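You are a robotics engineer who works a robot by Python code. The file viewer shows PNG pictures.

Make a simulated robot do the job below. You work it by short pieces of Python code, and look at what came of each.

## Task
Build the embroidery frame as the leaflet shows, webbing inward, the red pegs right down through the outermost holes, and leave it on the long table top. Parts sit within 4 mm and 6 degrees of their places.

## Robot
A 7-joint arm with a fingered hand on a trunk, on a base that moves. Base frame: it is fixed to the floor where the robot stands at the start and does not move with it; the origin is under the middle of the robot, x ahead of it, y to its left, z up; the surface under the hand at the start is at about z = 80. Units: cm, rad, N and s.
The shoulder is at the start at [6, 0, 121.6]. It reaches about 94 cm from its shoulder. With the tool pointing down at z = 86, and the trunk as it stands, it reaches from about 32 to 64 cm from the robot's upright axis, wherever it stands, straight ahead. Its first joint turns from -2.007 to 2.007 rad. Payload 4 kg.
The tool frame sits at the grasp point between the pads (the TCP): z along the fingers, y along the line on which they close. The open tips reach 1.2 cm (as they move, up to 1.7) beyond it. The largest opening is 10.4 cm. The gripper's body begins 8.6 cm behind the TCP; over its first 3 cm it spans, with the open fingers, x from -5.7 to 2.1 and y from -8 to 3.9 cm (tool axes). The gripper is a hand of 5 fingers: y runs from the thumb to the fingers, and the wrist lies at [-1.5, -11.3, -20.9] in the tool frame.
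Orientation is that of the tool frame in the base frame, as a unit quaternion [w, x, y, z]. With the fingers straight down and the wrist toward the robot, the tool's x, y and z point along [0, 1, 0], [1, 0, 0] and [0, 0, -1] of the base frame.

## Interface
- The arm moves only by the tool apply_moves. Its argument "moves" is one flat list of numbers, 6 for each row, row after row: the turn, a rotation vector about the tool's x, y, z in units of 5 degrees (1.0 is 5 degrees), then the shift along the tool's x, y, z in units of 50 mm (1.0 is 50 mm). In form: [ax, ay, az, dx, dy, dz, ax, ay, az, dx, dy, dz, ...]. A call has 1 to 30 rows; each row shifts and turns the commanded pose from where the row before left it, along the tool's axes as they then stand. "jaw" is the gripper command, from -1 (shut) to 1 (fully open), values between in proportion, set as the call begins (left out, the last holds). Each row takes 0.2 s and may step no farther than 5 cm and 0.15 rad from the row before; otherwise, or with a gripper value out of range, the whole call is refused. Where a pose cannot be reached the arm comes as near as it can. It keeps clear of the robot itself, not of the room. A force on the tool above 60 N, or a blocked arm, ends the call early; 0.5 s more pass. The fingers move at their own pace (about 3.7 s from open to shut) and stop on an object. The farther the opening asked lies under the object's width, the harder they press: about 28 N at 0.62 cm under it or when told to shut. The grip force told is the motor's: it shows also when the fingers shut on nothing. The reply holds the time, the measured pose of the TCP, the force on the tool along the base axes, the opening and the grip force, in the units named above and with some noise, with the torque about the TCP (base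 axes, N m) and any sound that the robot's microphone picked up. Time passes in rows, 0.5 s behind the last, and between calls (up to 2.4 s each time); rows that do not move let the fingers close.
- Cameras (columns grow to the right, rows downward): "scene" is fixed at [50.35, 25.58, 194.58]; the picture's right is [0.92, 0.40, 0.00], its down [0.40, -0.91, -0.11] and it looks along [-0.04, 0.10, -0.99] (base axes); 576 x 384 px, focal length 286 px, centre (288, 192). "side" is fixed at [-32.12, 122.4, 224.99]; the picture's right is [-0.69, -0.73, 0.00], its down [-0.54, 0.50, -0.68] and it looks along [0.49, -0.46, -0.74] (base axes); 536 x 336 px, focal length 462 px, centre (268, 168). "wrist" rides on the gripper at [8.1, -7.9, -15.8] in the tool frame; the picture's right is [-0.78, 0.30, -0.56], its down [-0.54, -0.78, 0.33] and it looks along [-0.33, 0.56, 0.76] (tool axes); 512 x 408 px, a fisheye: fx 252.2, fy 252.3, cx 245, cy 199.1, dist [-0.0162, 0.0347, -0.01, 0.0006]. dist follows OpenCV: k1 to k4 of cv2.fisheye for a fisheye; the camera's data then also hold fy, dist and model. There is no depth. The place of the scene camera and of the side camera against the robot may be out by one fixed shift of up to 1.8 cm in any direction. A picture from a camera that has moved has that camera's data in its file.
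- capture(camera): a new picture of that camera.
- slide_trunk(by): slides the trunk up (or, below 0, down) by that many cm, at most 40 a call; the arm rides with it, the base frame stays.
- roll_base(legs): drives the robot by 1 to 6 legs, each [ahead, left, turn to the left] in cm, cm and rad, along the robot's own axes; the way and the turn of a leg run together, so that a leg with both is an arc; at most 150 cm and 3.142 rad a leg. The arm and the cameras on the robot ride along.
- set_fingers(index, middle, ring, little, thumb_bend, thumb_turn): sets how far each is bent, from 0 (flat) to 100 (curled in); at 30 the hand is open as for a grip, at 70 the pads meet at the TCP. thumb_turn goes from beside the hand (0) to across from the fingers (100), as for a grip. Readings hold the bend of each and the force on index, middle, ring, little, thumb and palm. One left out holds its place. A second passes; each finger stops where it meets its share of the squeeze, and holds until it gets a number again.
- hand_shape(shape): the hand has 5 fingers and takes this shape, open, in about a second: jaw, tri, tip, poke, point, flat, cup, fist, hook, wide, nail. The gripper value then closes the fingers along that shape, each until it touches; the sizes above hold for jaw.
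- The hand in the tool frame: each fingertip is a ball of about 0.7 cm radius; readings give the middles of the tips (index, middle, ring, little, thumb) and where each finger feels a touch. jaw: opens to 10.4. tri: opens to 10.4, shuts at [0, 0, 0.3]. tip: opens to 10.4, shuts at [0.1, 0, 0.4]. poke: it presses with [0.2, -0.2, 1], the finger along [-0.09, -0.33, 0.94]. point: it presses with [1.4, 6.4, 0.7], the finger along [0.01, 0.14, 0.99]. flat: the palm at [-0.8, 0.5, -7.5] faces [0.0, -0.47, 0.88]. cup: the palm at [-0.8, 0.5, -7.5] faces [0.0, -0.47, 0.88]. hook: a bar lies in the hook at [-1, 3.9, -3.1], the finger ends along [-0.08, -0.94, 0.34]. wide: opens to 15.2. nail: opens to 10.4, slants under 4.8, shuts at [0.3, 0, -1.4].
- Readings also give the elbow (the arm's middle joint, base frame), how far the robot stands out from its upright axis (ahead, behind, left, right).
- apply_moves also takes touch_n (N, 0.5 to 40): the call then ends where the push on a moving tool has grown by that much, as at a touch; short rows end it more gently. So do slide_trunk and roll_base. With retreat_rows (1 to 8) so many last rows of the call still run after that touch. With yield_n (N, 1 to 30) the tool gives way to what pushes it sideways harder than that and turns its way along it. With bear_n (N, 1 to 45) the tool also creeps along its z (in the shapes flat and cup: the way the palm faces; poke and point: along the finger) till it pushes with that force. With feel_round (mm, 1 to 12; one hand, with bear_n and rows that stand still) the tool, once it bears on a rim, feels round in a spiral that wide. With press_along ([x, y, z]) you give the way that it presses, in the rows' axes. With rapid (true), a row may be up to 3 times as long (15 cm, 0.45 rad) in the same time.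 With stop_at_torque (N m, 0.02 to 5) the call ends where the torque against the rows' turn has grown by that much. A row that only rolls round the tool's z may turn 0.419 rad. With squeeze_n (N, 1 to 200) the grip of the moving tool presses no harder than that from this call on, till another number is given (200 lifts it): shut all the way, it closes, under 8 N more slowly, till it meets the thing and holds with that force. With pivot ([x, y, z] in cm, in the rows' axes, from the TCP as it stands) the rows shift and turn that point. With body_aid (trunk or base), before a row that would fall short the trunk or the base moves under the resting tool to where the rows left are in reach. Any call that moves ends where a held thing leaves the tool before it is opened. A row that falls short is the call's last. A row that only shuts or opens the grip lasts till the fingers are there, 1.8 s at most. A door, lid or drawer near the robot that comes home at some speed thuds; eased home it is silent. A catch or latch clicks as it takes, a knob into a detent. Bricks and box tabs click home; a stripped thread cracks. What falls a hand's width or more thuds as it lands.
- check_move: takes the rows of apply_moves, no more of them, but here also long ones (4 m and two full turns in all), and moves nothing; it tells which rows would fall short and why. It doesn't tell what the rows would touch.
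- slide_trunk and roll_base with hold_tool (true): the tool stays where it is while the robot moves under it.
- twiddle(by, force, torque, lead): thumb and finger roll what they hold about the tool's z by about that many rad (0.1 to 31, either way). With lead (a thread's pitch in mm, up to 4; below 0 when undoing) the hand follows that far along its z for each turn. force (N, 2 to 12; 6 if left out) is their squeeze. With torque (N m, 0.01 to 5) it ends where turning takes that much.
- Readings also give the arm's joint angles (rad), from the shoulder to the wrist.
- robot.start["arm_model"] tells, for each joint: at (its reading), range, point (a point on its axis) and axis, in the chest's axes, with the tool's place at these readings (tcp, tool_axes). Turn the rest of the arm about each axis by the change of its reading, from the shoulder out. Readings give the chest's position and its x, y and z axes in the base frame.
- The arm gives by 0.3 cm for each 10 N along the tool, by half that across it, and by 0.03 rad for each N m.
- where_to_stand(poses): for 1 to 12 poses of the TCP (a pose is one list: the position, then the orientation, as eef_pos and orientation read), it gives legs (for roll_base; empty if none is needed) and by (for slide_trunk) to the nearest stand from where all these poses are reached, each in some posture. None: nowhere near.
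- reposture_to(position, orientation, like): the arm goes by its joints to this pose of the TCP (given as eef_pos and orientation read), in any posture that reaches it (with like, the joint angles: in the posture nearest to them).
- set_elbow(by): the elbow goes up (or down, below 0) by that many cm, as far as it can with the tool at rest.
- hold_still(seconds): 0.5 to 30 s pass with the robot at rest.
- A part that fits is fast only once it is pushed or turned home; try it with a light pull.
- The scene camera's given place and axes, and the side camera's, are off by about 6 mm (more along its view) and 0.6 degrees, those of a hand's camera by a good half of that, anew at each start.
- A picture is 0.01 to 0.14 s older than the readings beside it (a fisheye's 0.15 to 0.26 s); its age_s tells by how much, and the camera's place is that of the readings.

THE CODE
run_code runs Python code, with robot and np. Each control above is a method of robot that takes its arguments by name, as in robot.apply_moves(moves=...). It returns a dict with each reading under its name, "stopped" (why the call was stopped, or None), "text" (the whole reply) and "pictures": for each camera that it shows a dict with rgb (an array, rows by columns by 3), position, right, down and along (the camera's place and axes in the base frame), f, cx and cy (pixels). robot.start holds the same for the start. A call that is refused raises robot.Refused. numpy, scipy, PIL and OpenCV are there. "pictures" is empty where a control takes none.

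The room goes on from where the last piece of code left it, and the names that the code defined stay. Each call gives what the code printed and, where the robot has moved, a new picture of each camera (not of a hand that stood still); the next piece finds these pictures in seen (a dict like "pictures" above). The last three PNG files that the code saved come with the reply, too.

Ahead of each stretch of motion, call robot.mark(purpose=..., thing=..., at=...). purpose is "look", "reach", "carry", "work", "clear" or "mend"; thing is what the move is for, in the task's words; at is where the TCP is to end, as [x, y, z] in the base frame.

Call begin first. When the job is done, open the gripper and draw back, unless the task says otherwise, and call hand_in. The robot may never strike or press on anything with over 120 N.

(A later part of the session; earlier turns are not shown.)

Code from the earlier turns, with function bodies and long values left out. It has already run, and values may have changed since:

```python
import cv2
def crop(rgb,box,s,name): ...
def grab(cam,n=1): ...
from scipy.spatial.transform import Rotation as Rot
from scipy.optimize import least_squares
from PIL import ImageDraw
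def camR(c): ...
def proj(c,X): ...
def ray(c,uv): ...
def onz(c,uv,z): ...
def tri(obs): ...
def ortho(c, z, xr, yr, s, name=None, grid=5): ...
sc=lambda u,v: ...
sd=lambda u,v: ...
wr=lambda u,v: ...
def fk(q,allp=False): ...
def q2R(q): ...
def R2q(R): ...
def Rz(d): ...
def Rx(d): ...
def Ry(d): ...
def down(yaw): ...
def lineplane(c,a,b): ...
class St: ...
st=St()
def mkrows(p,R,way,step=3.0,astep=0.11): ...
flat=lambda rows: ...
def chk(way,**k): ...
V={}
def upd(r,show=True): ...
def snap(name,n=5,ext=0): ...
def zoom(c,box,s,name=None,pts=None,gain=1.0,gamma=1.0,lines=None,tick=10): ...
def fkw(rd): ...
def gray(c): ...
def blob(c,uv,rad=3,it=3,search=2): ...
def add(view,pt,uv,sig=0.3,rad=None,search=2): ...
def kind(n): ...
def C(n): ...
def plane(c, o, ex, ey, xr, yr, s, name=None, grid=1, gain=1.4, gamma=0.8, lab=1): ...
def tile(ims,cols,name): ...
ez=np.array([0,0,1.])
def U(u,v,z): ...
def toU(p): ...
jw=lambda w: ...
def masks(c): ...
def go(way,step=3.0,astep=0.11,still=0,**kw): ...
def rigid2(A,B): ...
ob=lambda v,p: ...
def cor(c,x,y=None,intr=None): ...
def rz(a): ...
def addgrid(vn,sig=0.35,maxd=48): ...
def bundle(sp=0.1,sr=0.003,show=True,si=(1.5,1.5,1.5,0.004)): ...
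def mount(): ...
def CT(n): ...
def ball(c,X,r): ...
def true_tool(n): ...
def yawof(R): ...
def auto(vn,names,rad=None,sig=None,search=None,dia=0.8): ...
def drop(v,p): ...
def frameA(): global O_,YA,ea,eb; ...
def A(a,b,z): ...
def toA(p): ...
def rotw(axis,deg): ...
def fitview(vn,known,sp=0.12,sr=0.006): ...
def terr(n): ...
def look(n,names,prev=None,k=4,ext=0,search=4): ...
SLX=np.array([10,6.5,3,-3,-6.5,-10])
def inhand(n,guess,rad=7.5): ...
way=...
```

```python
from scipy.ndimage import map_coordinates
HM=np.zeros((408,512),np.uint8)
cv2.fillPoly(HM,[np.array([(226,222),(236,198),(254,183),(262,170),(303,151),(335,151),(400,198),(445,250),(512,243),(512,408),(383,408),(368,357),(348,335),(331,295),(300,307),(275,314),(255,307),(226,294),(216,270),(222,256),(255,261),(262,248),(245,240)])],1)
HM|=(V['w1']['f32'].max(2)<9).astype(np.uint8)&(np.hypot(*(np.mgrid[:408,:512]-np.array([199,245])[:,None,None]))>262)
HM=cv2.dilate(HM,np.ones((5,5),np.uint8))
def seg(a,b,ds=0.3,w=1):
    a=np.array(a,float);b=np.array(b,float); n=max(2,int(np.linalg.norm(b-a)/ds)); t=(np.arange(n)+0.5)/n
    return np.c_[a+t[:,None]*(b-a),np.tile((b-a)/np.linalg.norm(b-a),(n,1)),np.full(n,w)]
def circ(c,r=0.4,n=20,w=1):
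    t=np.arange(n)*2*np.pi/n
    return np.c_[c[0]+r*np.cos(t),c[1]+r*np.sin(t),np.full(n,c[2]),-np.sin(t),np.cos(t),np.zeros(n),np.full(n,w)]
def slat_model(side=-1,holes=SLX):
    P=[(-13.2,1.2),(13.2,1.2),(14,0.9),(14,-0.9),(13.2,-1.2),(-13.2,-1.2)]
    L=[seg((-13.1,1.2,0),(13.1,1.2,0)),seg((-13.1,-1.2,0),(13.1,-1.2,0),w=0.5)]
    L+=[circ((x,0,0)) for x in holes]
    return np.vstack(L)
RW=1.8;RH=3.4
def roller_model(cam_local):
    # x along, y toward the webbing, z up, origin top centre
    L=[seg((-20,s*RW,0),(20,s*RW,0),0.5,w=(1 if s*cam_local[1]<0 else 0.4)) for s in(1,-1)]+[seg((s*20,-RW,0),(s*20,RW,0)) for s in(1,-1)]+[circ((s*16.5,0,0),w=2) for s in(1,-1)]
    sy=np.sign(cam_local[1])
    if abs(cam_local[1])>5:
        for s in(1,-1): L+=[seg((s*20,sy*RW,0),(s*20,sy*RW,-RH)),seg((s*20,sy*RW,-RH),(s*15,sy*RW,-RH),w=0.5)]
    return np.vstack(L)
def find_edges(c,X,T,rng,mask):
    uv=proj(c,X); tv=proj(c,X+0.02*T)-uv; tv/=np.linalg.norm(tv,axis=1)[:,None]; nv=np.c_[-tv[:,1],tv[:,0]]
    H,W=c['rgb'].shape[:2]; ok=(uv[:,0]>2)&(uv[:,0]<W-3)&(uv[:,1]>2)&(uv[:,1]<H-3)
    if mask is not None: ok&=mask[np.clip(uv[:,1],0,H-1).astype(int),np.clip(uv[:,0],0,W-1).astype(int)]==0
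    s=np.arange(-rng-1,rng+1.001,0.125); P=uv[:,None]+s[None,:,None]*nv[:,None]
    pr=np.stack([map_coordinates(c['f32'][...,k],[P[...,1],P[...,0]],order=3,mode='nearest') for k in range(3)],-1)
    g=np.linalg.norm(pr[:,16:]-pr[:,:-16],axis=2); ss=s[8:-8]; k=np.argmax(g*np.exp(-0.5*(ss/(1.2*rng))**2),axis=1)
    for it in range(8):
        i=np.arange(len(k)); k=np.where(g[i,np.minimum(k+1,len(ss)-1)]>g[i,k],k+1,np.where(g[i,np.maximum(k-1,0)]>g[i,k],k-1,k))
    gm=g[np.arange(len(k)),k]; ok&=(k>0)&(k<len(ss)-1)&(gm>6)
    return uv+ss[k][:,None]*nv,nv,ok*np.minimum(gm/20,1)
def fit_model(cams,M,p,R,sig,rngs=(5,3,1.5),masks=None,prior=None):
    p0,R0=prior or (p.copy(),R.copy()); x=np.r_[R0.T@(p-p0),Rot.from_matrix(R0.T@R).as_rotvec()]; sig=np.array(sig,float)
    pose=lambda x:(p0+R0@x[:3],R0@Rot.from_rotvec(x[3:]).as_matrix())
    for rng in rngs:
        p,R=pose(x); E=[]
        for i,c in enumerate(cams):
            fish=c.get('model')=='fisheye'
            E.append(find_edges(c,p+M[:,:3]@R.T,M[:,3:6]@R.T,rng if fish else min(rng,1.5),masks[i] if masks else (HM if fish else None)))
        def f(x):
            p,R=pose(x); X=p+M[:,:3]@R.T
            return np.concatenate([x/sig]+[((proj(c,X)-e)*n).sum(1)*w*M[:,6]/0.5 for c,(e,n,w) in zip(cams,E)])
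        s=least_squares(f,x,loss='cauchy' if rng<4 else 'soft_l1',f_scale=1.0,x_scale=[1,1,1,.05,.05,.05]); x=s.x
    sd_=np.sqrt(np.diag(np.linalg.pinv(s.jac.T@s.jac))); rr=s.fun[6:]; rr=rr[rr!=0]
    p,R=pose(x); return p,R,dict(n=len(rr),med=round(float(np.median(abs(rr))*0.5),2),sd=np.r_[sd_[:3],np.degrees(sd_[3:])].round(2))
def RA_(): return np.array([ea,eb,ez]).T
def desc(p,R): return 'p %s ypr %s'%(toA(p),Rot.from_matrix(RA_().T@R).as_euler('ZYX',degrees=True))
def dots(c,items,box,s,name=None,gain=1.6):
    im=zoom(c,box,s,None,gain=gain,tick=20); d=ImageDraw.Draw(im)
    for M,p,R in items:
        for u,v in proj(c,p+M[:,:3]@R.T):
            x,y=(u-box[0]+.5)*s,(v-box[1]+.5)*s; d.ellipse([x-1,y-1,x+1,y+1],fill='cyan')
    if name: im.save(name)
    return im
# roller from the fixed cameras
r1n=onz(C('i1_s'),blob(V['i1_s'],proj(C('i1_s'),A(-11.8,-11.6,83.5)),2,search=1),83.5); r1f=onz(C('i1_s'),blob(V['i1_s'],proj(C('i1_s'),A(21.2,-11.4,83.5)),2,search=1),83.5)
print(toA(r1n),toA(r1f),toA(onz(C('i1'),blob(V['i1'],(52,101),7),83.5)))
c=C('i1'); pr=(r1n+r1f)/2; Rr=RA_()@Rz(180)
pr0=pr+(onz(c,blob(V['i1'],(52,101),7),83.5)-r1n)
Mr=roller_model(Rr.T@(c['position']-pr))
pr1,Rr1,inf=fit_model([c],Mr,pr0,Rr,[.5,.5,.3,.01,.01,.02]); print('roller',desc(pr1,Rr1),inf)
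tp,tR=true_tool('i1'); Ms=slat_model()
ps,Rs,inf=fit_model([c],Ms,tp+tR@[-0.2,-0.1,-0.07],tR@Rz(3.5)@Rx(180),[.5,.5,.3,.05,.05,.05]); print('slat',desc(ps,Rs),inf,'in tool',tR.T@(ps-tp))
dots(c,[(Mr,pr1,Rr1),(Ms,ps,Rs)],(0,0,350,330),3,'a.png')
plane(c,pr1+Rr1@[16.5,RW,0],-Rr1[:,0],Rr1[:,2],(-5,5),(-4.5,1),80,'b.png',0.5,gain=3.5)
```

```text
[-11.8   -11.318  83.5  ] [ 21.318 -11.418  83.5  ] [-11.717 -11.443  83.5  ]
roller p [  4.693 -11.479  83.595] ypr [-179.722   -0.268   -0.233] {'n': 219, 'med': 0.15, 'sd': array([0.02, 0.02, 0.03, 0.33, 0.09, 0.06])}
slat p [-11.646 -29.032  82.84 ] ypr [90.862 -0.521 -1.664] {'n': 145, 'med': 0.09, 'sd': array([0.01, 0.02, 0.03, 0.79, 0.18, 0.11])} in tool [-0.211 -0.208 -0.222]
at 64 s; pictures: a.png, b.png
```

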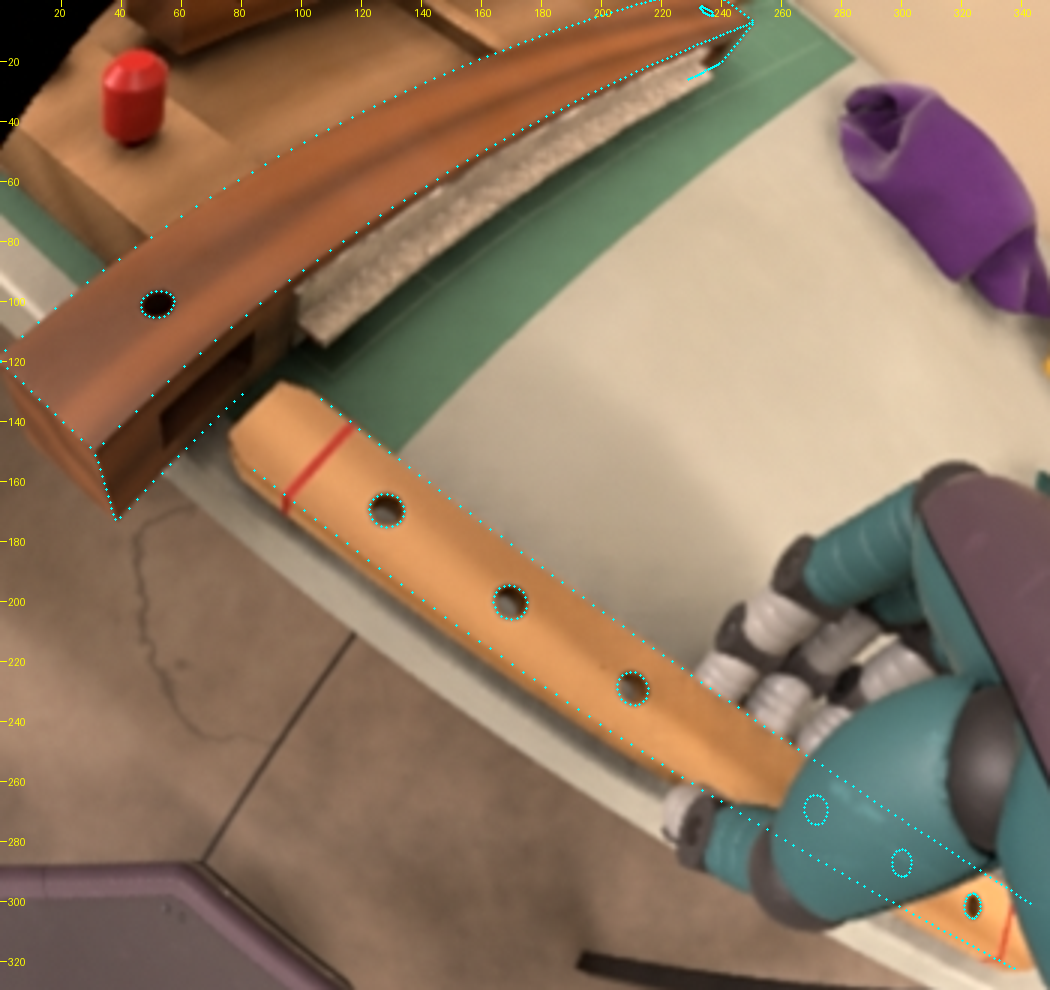

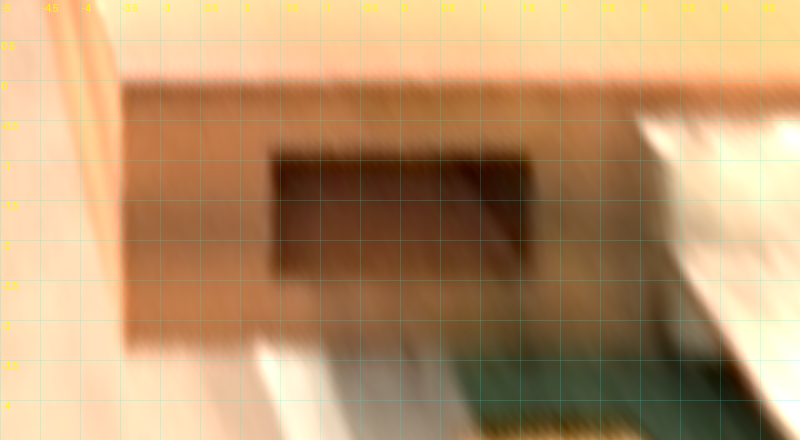

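```python
class Job: pass
J=Job(); J.end=1; J.pr=pr1; J.Rr=Rr1; J.inp=tR.T@(ps-tp); J.inR=tR.T@Rs; J.ps=ps; J.Rs=Rs; J.view='i1'
def slot_frame(): return J.pr+J.Rr@[16.5*J.end,0,-1.3],J.Rr@Rz(-90)   # x = way in
def slat_rel():
    p,R=slot_frame(); h=R.T@(J.ps+J.Rs@[10,0,0]-p); t=R.T@(J.ps+J.Rs@[14,0,0]-p)
    print('  hole rel',h,'tip rel',t,'ypr',Rot.from_matrix(R.T@J.Rs).as_euler('ZYX',degrees=True)); return h
def slat_target(x,kroll=0.6):
    p,R=slot_frame(); roll=Rot.from_matrix(R.T@J.Rs).as_euler('ZYX',degrees=True)[2]
    Rd=R@Rx(roll*(1-kroll)); pd=p+R@[x-10,0,0]; dR=Rd@J.Rs.T; tp,tR=true_tool(J.view)
    return st.cp+(pd+dR@(tp-J.ps)-tp),dR@st.cR
def polymask(c,polys,base=None,grow=2):
    m=np.zeros(c['rgb'].shape[:2],np.uint8)
    for P in polys:
        P=np.array(P); Q=np.vstack([P[i]+np.linspace(0,1,25)[:,None]*(P[(i+1)%len(P)]-P[i]) for i in range(len(P))])
        cv2.fillPoly(m,[np.round(proj(c,Q)).astype(np.int32)],1)
    if grow: m=cv2.dilate(m,np.ones((2*grow+1,)*2,np.uint8))
    return m if base is None else m|base
def boxfaces(p,R,lo,hi):
    F=[]
    for ax in range(3):
        o=[i for i in range(3) if i!=ax]
        for v in (lo[ax],hi[ax]):
            q=[]
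            for a,b in((0,0),(0,1),(1,1),(1,0)):
                x=np.zeros(3); x[ax]=v; x[o[0]]=(lo,hi)[a][o[0]]; x[o[1]]=(lo,hi)[b][o[1]]; q.append(p+R@x)
            F.append(q)
    return F
rbox=lambda p,R:boxfaces(p,R,(-20,-RW,-RH),(20,RW,0)); sbox=lambda p,R:boxfaces(p,R,(-14,-1.2,-0.8),(14,1.2,0))
def slat_look(n,pic=True,box=(0,40,300,300)):
    snap(n,5); J.view=n; c=C(n); tp,tR=true_tool(n)
    ps,Rs=tp+tR@J.inp,tR@J.inR
    Mr=roller_model(J.Rr.T@(c['position']-J.pr))
    h0=J.pr+J.Rr@[16.5*J.end,0,0]; h=onz(c,blob(V[n],proj(c,h0),8,search=6),h0[2])
    J.pr,J.Rr,i1=fit_model([c],Mr,J.pr+h-h0,J.Rr,[.5,.5,.3,.007,.007,.02],rngs=(3,2,1.5))
    J.ps,J.Rs,i2=fit_model([c],Ms,ps,Rs,[.5,.5,.3,.03,.05,.05],masks=[polymask(c,rbox(J.pr,J.Rr),HM)])
    J.inp=tR.T@(J.ps-tp); J.inR=tR.T@J.Rs
    print('  roller',desc(J.pr,J.Rr),i1); print('  slat',desc(J.ps,J.Rs),i2,'in tool',J.inp,Rot.from_matrix(J.inR@Rx(180)).as_euler('ZYX',degrees=True))
    if pic: dots(c,[(Mr,J.pr,J.Rr),(Ms,J.ps,J.Rs)],box,4,'a.png')
    return slat_rel()
slat_rel()
p_,R_=slat_target(-6.3); p2_,_=slat_target(-5.7)
r=go([(p_,R_,0.4,0.01),(p2_,None,0.3)])
slat_look('i2')
```

```text
hole rel [-7.478  0.022  0.59 ] tip rel [-3.478  0.063  0.61 ] ypr [ 0.586 -0.285 -1.929]
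t 65.5 stop: None | pos [38.98 -0.85 81.99] err [ 0.054 -0.022 -0.073] rot err deg [ 0.028 -0.172  0.232]
  F [0.1, 0.2, -0.8] T [0.03, 0.03, 0.01] w 1.77 grip 11.8 [6.2, 3.7, 2.0, 0.1, 12.1, 0.0] q [0.724, 1.225, 0.45, 2.278, -0.045, -0.778, -0.806]
   touch : [[0.58, 1.18, 0.45], [-1.11, 0.93, 0.44], [-2.77, 0.98, -0.05], None, [0.01, -1.45, 0.37]]
   joints allow a turn about the tool's z of : [5.585, -4.014]
  cmd U [38.706 -4.218 82.063] meas U [38.758 -4.244 81.99 ]
  roller p [  4.643 -11.325  83.685] ypr [-179.835   -0.253   -0.084] {'n': 206, 'med': 0.15, 'sd': array([0.02, 0.02, 0.03, 0.3 , 0.08, 0.06])}
  slat p [-11.779 -27.194  82.341] ypr [90.249 -0.303 -0.728] {'n': 146, 'med': 0.13, 'sd': array([0.01, 0.02, 0.03, 0.76, 0.19, 0.11])} in tool [-0.216 -0.207 -0.232] [ 3.023  0.623 -1.704]
  hole rel [-5.823 -0.023 -0.055] tip rel [-1.823 -0.017 -0.039] ypr [ 0.086 -0.219 -0.981]
at 65 s; pictures: scene, wrist, side, a.png
```

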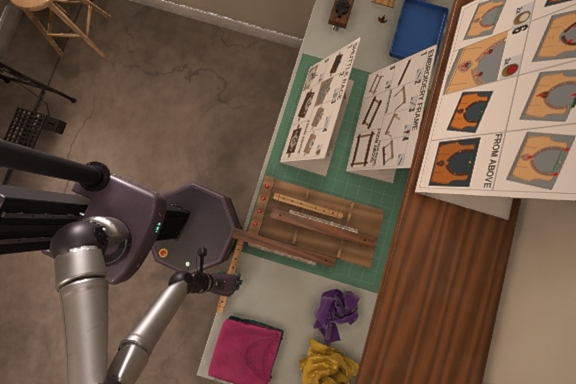

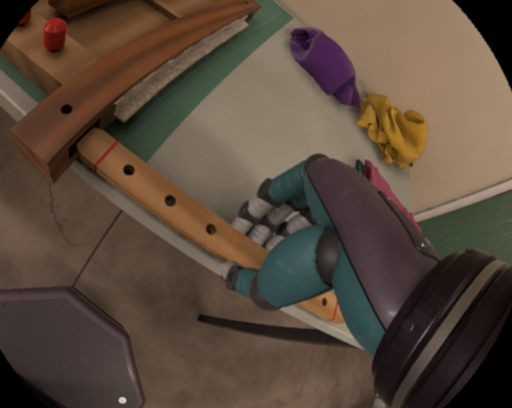

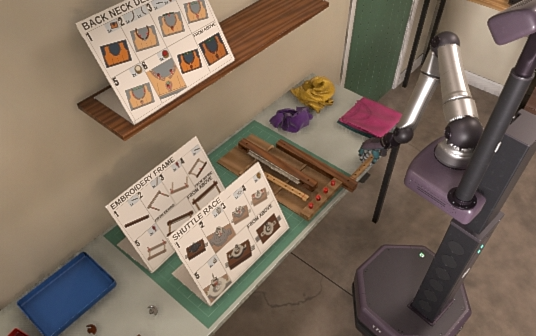

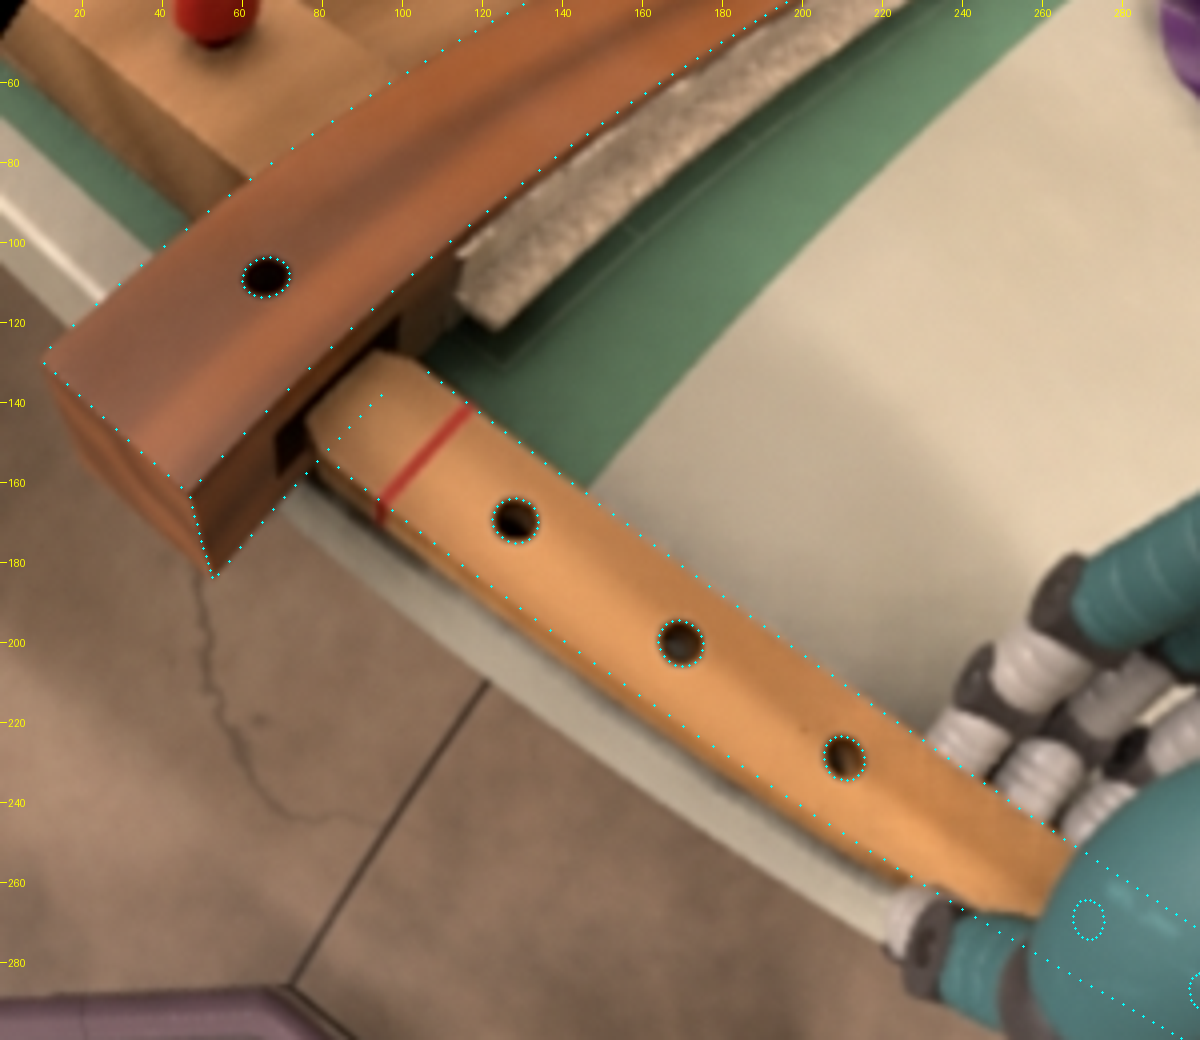

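```python
p_,R_=slat_target(-0.6,0.4)
robot.mark(purpose='work',thing='first slat, slid into the slot of the first roller',at=list(slat_target(0)[0]))
r=go([(p_,R_,0.3)],touch_n=5)
slat_look('i3')
```

```text
t 69.5 stop: None | pos [38.49  4.26 82.32] err [ 0.272 -0.086  0.159] rot err deg [-0.07  -0.079  0.23 ]
  F [-0.5, -1.8, -0.6] T [0.01, -0.07, 0.03] w 1.77 grip 12.4 [5.7, 4.1, 1.9, 0.1, 11.6, 0.0] q [0.571, 1.265, 0.508, 2.306, 0.12, -0.906, -0.819]
   touch : [[0.71, 1.16, 0.34], [-1.1, 1.05, 0.44], [-2.7, 0.85, -0.01], None, [-0.02, -1.44, 0.34]]
   joints allow a turn about the tool's z of : [5.411, -4.189]
  cmd U [38.452  0.998 82.161] meas U [38.715  0.889 82.32 ]
  roller p [  4.603 -11.401  83.646] ypr [-179.951   -0.061    0.105] {'n': 215, 'med': 0.16, 'sd': array([0.02, 0.01, 0.03, 0.48, 0.08, 0.04])}
  slat p [-11.928 -21.904  82.497] ypr [90.07   0.592 -1.145] {'n': 99, 'med': 0.12, 'sd': array([0.02, 0.03, 0.07, 1.16, 0.34, 0.18])} in tool [-0.19  -0.213 -0.246] [ 3.198  0.016 -2.549]
  hole rel [-0.487  0.042  0.029] tip rel [ 3.512  0.044 -0.005] ypr [ 0.021  0.487 -1.206]
at 70 s; pictures: scene, wrist, side, a.png
```

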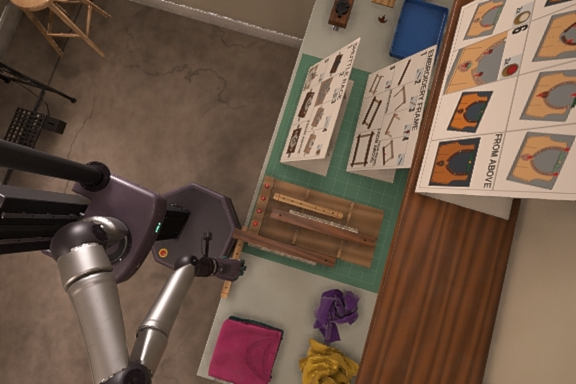

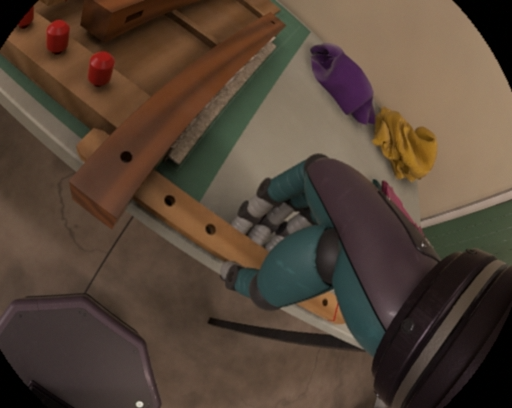

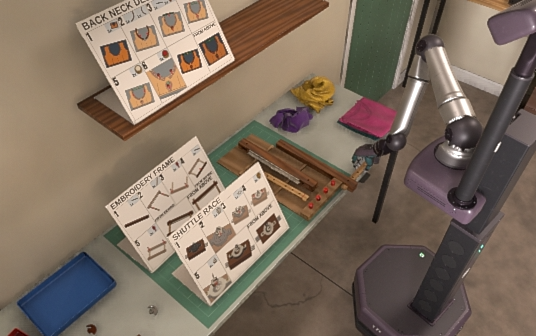

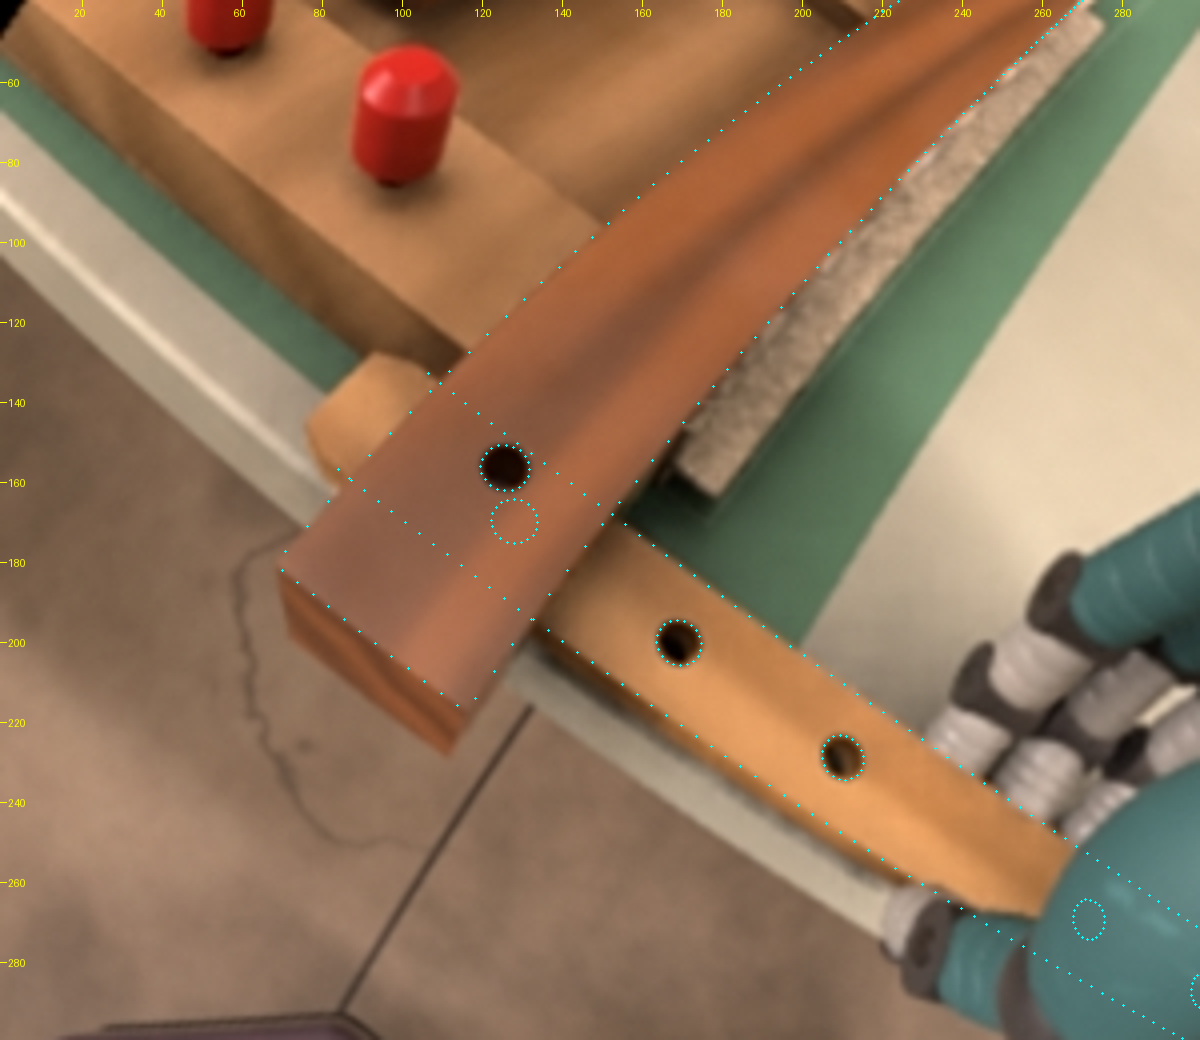

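```python
r=go([(st.cp+slot_frame()[1]@[0.47,0,-0.05],None,0.16)])
slat_look('i4')
```

```text
t 70.4 stop: None | pos [38.22  4.77 82.14] err [ 0.061 -0.042  0.03 ] rot err deg [-0.069 -0.077  0.318]
  F [0.1, -0.2, -0.4] T [0.03, -0.02, -0.02] w 1.69 grip 11.8 [6.1, 3.9, 1.8, 0.0, 11.6, 0.0] q [0.557, 1.269, 0.511, 2.306, 0.131, -0.916, -0.817]
   touch : [[0.67, 1.1, 0.48], [-1.1, 0.95, 0.46], [-2.69, 0.88, 0.02], None, [-0.03, -1.38, 0.25]]
   joints allow a turn about the tool's z of : [5.411, -4.189]
  cmd U [38.433  1.468 82.11 ] meas U [38.49   1.421 82.14 ]
  roller p [  4.72  -11.426  83.691] ypr [-179.857   -0.086    0.144] {'n': 205, 'med': 0.15, 'sd': array([0.02, 0.01, 0.03, 0.38, 0.08, 0.04])}
  slat p [-11.795 -21.529  82.439] ypr [89.736  0.171 -0.775] {'n': 97, 'med': 0.14, 'sd': array([0.02, 0.03, 0.07, 1.1 , 0.35, 0.18])} in tool [-0.218 -0.209 -0.215] [ 3.65   0.356 -2.123]
  hole rel [-0.059 -0.033 -0.006] tip rel [ 3.941 -0.061 -0.008] ypr [-0.407  0.026 -0.86 ]
at 70 s; pictures: scene, wrist, side, a.png
```

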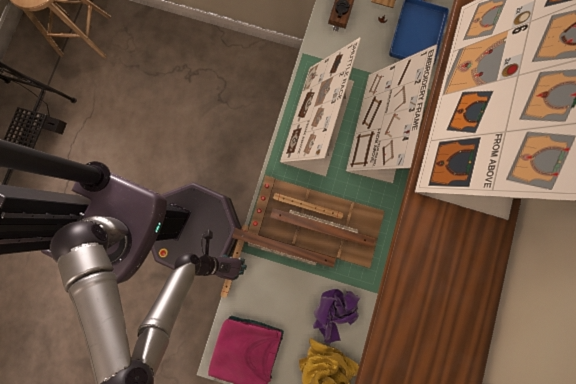

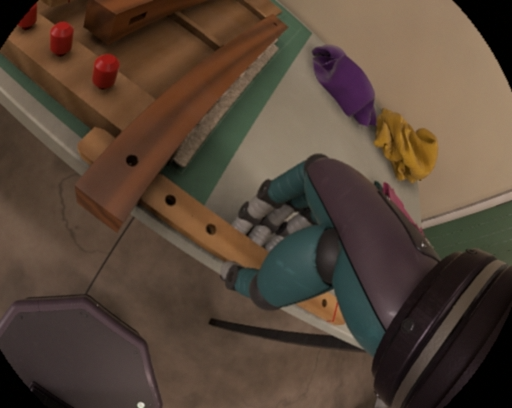

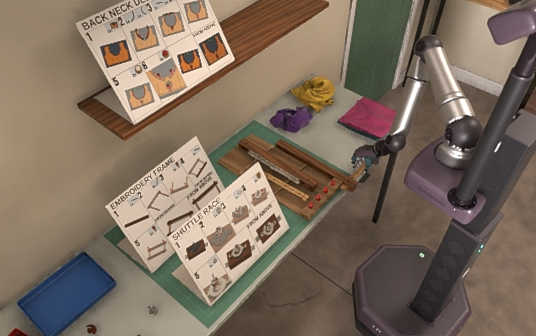

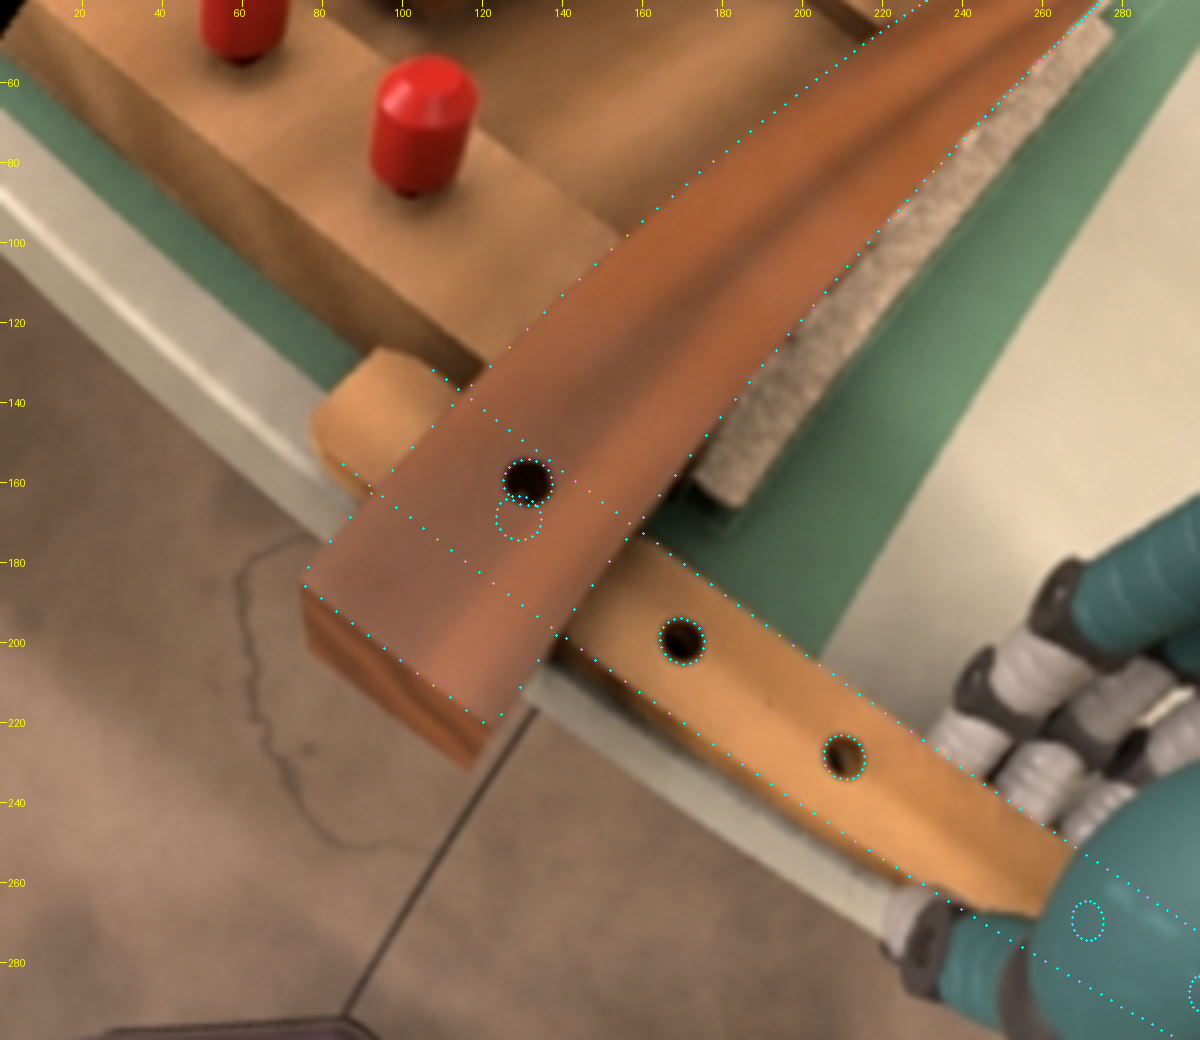

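```python
r=go([(st.cp+slot_frame()[1]@[0.07,0,0],None,0.16)])
robot.mark(purpose='clear',thing='first slat of the embroidery frame',at=list(st.cp+5*ez))
r=go([],still=3,jaw=jw(3.5))
slat_look('i5',box=(60,100,350,330))
```

```text
t 70.8 stop: None | pos [38.32  4.84 82.14] err [ 0.17  -0.041  0.03 ] rot err deg [ 0.092 -0.063  0.316]
  F [-0.3, -0.7, -0.6] T [0.01, -0.02, 0.02] w 1.69 grip 11.6 [6.0, 3.9, 1.7, 0.0, 11.7, 0.0] q [0.555, 1.272, 0.511, 2.306, 0.131, -0.918, -0.817]
   touch : [[0.61, 1.12, 0.43], [-1.09, 1.05, 0.4], [-2.7, 0.97, 0.0], None, [-0.01, -1.37, 0.35]]
   joints allow a turn about the tool's z of : [5.411, -4.189]
  cmd U [38.43   1.538 82.11 ] meas U [38.596  1.482 82.14 ]
t 72.3 stop: None | pos [38.31  4.84 82.14] err [ 0.16  -0.041  0.03 ] rot err deg [-0.069 -0.077  0.318]
  F [-0.9, -0.3, 0.2] T [-0.01, -0.01, 0.02] w 3.34 grip 0.0 [0.0, 0.0, 0.0, 0.0, 0.0, 0.0] q [0.555, 1.272, 0.511, 2.306, 0.133, -0.918, -0.817]
   mean force : [-0.03, -0.07, -0.28]
   joints allow a turn about the tool's z of : [5.411, -4.189]
  cmd U [38.43   1.538 82.11 ] meas U [38.586  1.483 82.14 ]
  roller p [  4.709 -11.689  83.581] ypr [-179.887   -0.096    0.245] {'n': 211, 'med': 0.15, 'sd': array([0.02, 0.01, 0.03, 0.4 , 0.07, 0.04])}
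  slat p [-11.88  -21.529  82.107] ypr [89.658 -1.126 -1.554] {'n': 99, 'med': 0.14, 'sd': array([0.02, 0.04, 0.08, 1.26, 0.38, 0.19])} in tool [-0.217 -0.223  0.011] [ 3.626  1.664 -2.966]
  hole rel [ 0.196  0.026 -0.003] tip rel [ 4.195 -0.005  0.092] ypr [-0.452 -1.372 -1.648]
at 72 s; pictures: scene, wrist, side, a.png
```

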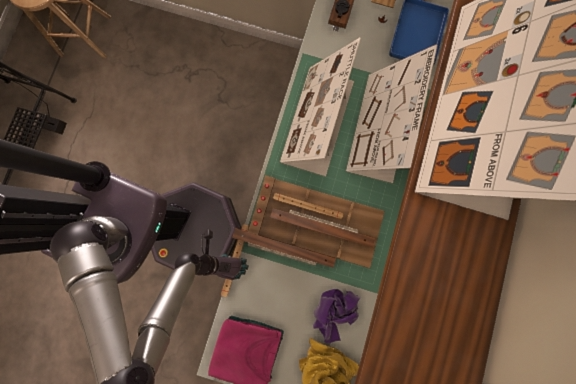

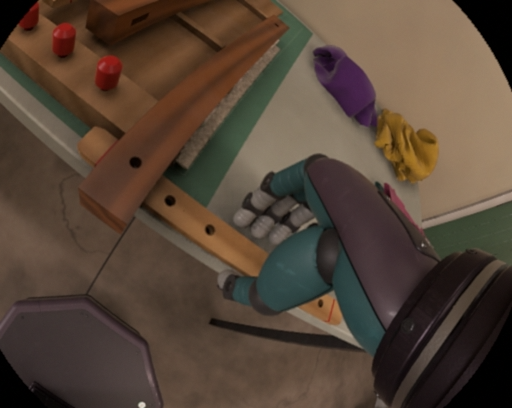

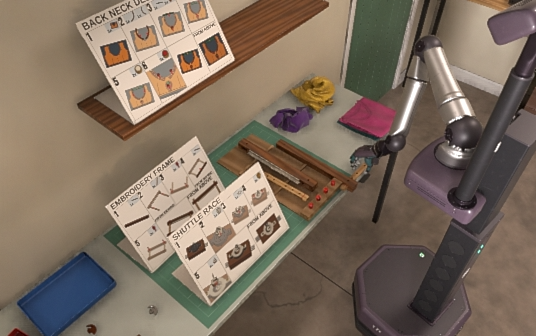

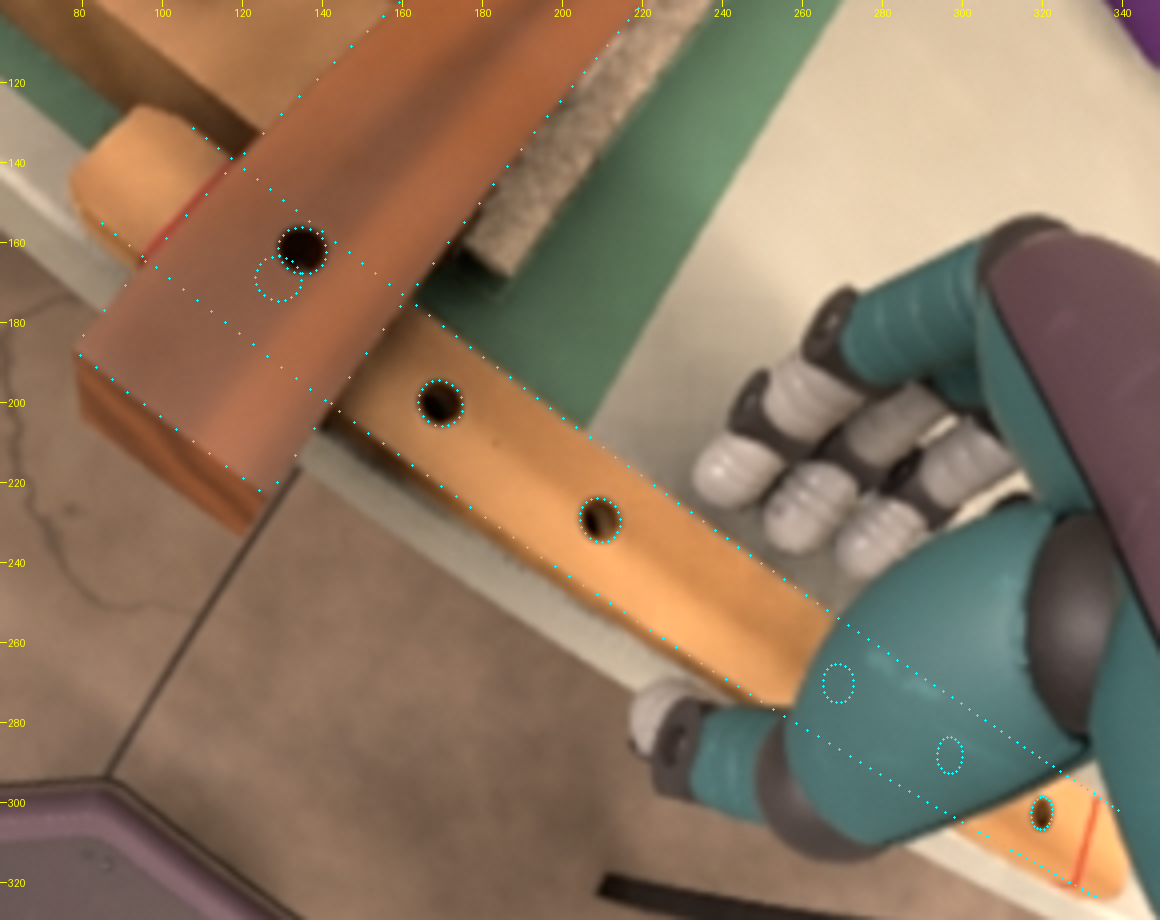

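```python
robot.mark(purpose='mend',thing='first slat, 2 mm too deep in its slot',at=list(st.cp+slot_frame()[1]@[-0.2,0,-0.1]))
r=go([(st.cp-0.08*ez,None)],still=5,jaw=-1,squeeze_n=9)
h=slat_look('i6',False)
r=go([(st.cp+slot_frame()[1]@[-h[0],0,0],None,0.1)],still=2)
h=slat_look('i7',box=(60,100,350,330))
```

```text
t 74.7 stop: None | pos [38.3   4.84 82.1 ] err [ 0.15  -0.041  0.07 ] rot err deg [-0.069 -0.077  0.318]
  F [-0.4, 0.4, -0.3] T [-0.03, 0.05, 0.08] w 1.67 grip 8.3 [5.4, 1.3, 2.2, 0.0, 9.5, 0.1] q [0.555, 1.272, 0.511, 2.306, 0.131, -0.916, -0.817]
   mean force : [-0.29, 0.59, 0.27]
   touch : [[0.56, 0.95, 0.34], [-1.1, 0.75, 0.33], [-2.84, 0.7, 0.32], None, [0.04, -1.51, 0.28]]
   joints allow a turn about the tool's z of : [5.411, -4.189]
  cmd U [38.43   1.538 82.03 ] meas U [38.576  1.484 82.1  ]
  roller p [  4.693 -11.734  83.623] ypr [-179.909   -0.121    0.299] {'n': 208, 'med': 0.2, 'sd': array([0.02, 0.01, 0.03, 0.38, 0.08, 0.03])}
  slat p [-12.045 -21.561  82.032] ypr [88.625 -1.756 -1.88 ] {'n': 102, 'med': 0.15, 'sd': array([0.02, 0.03, 0.08, 1.14, 0.36, 0.17])} in tool [-0.23  -0.369  0.058] [ 4.731  2.338 -3.313]
  hole rel [ 0.199 -0.005 -0.019] tip rel [ 4.195 -0.107  0.125] ypr [-1.463 -2.058 -1.993]
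t 75.6 stop: None | pos [38.43  4.81 81.94] err [ 0.255  0.126 -0.091] rot err deg [-0.069 -0.077  0.318]
  F [-0.4, -0.1, 0.1] T [-0.03, -0.01, 0.03] w 1.59 grip 8.9 [5.3, 1.5, 2.2, 0.1, 9.6, 0.1] q [0.557, 1.272, 0.51, 2.304, 0.127, -0.915, -0.817]
   mean force : [-0.56, 0.65, 0.02]
   touch : [[0.65, 0.95, 0.4], [-1.15, 0.84, 0.37], [-2.76, 0.65, 0.31], None, [0.0, -1.52, 0.32]]
   joints allow a turn about the tool's z of : [5.411, -4.189]
  cmd U [38.438  1.339 82.031] meas U [38.703  1.442 81.94 ]
  roller p [  4.836 -11.729  83.747] ypr [-179.847   -0.089    0.288] {'n': 210, 'med': 0.15, 'sd': array([0.02, 0.01, 0.03, 0.37, 0.08, 0.03])}
  slat p [-11.892 -21.583  82.072] ypr [88.52  -1.995 -2.18 ] {'n': 108, 'med': 0.15, 'sd': array([0.03, 0.03, 0.08, 1.13, 0.35, 0.17])} in tool [-0.227 -0.363  0.086] [ 4.786  2.581 -3.558]
  hole rel [ 0.187 -0.032 -0.052] tip rel [ 4.183 -0.146  0.107] ypr [-1.63  -2.285 -2.261]
at 76 s; pictures: scene, wrist, side, a.png
```

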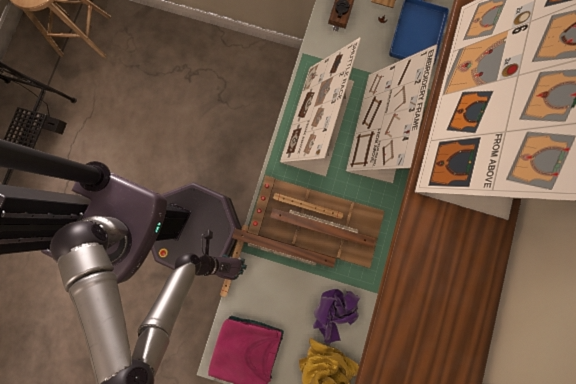

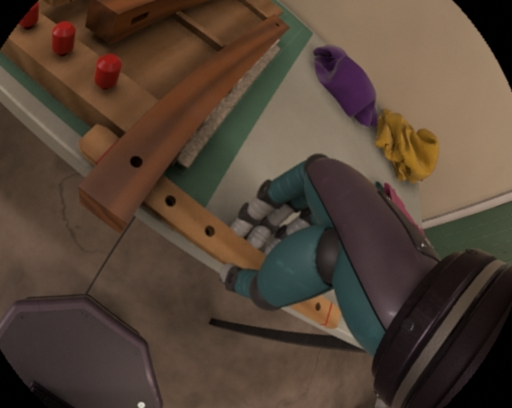

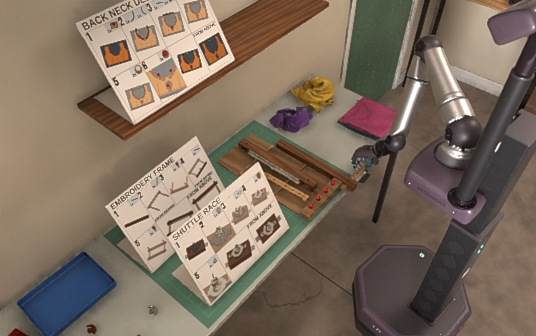

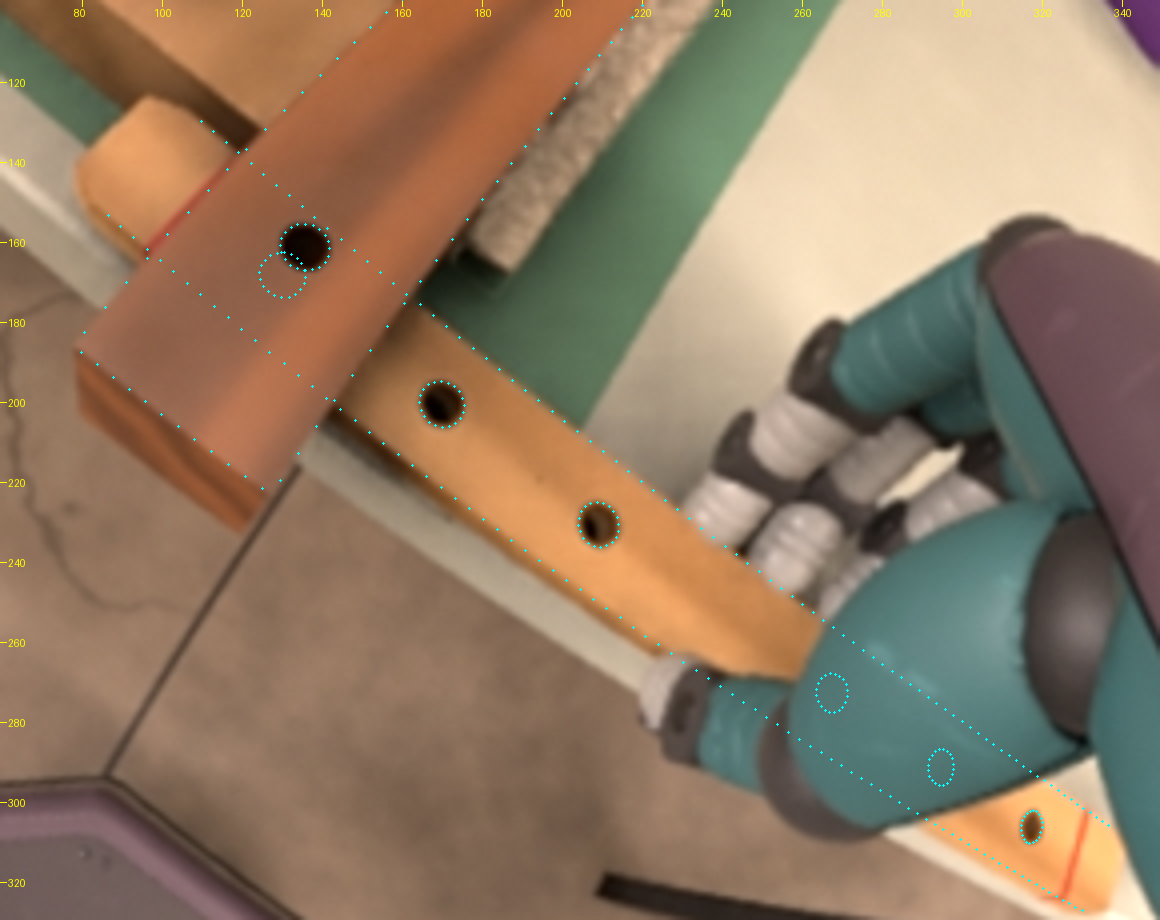

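```python
Rsl=slot_frame()[1]
r=go([(st.cp+Rsl@[0,-0.28,0.3],rotw(Rsl[:,1],1.5)@st.cR,0.2),(st.cp+Rsl@[-0.15,-0.28,0.3],None,0.1)],still=2)
h=slat_look('i8',box=(60,100,350,330))
```

```text
t 77.1 stop: None | pos [38.55  4.58 82.22] err [ 0.077  0.008 -0.111] rot err deg [-0.155 -0.513  0.185]
  F [0.2, 0.3, -1.1] T [-0.03, 0.0, 0.04] w 1.59 grip 9.3 [4.9, 1.8, 2.5, 0.0, 9.8, 0.0] q [0.531, 1.26, 0.511, 2.307, 0.164, -0.939, -0.824]
   mean force : [-0.51, 0.08, -0.52]
   touch : [[0.52, 0.97, 0.4], [-1.04, 0.91, 0.35], [-2.76, 0.86, 0.31], None, [-0.07, -1.58, 0.29]]
   joints allow a turn about the tool's z of : [5.411, -4.189]
  cmd U [38.725  1.202 82.331] meas U [38.802  1.203 82.22 ]
  roller p [  4.761 -11.676  83.57 ] ypr [-179.666   -0.037    0.383] {'n': 208, 'med': 0.15, 'sd': array([0.02, 0.01, 0.03, 0.4 , 0.08, 0.04])}
  slat p [-11.673 -21.796  82.172] ypr [89.809 -0.198 -2.558] {'n': 100, 'med': 0.11, 'sd': array([0.02, 0.03, 0.07, 1.11, 0.33, 0.15])} in tool [-0.292 -0.315  0.152] [ 3.331  2.384 -3.651]
  hole rel [-0.015 -0.099 -0.074] tip rel [ 3.985 -0.136 -0.033] ypr [-0.525 -0.581 -2.591]
at 77 s; pictures: scene, wrist, side, a.png
```

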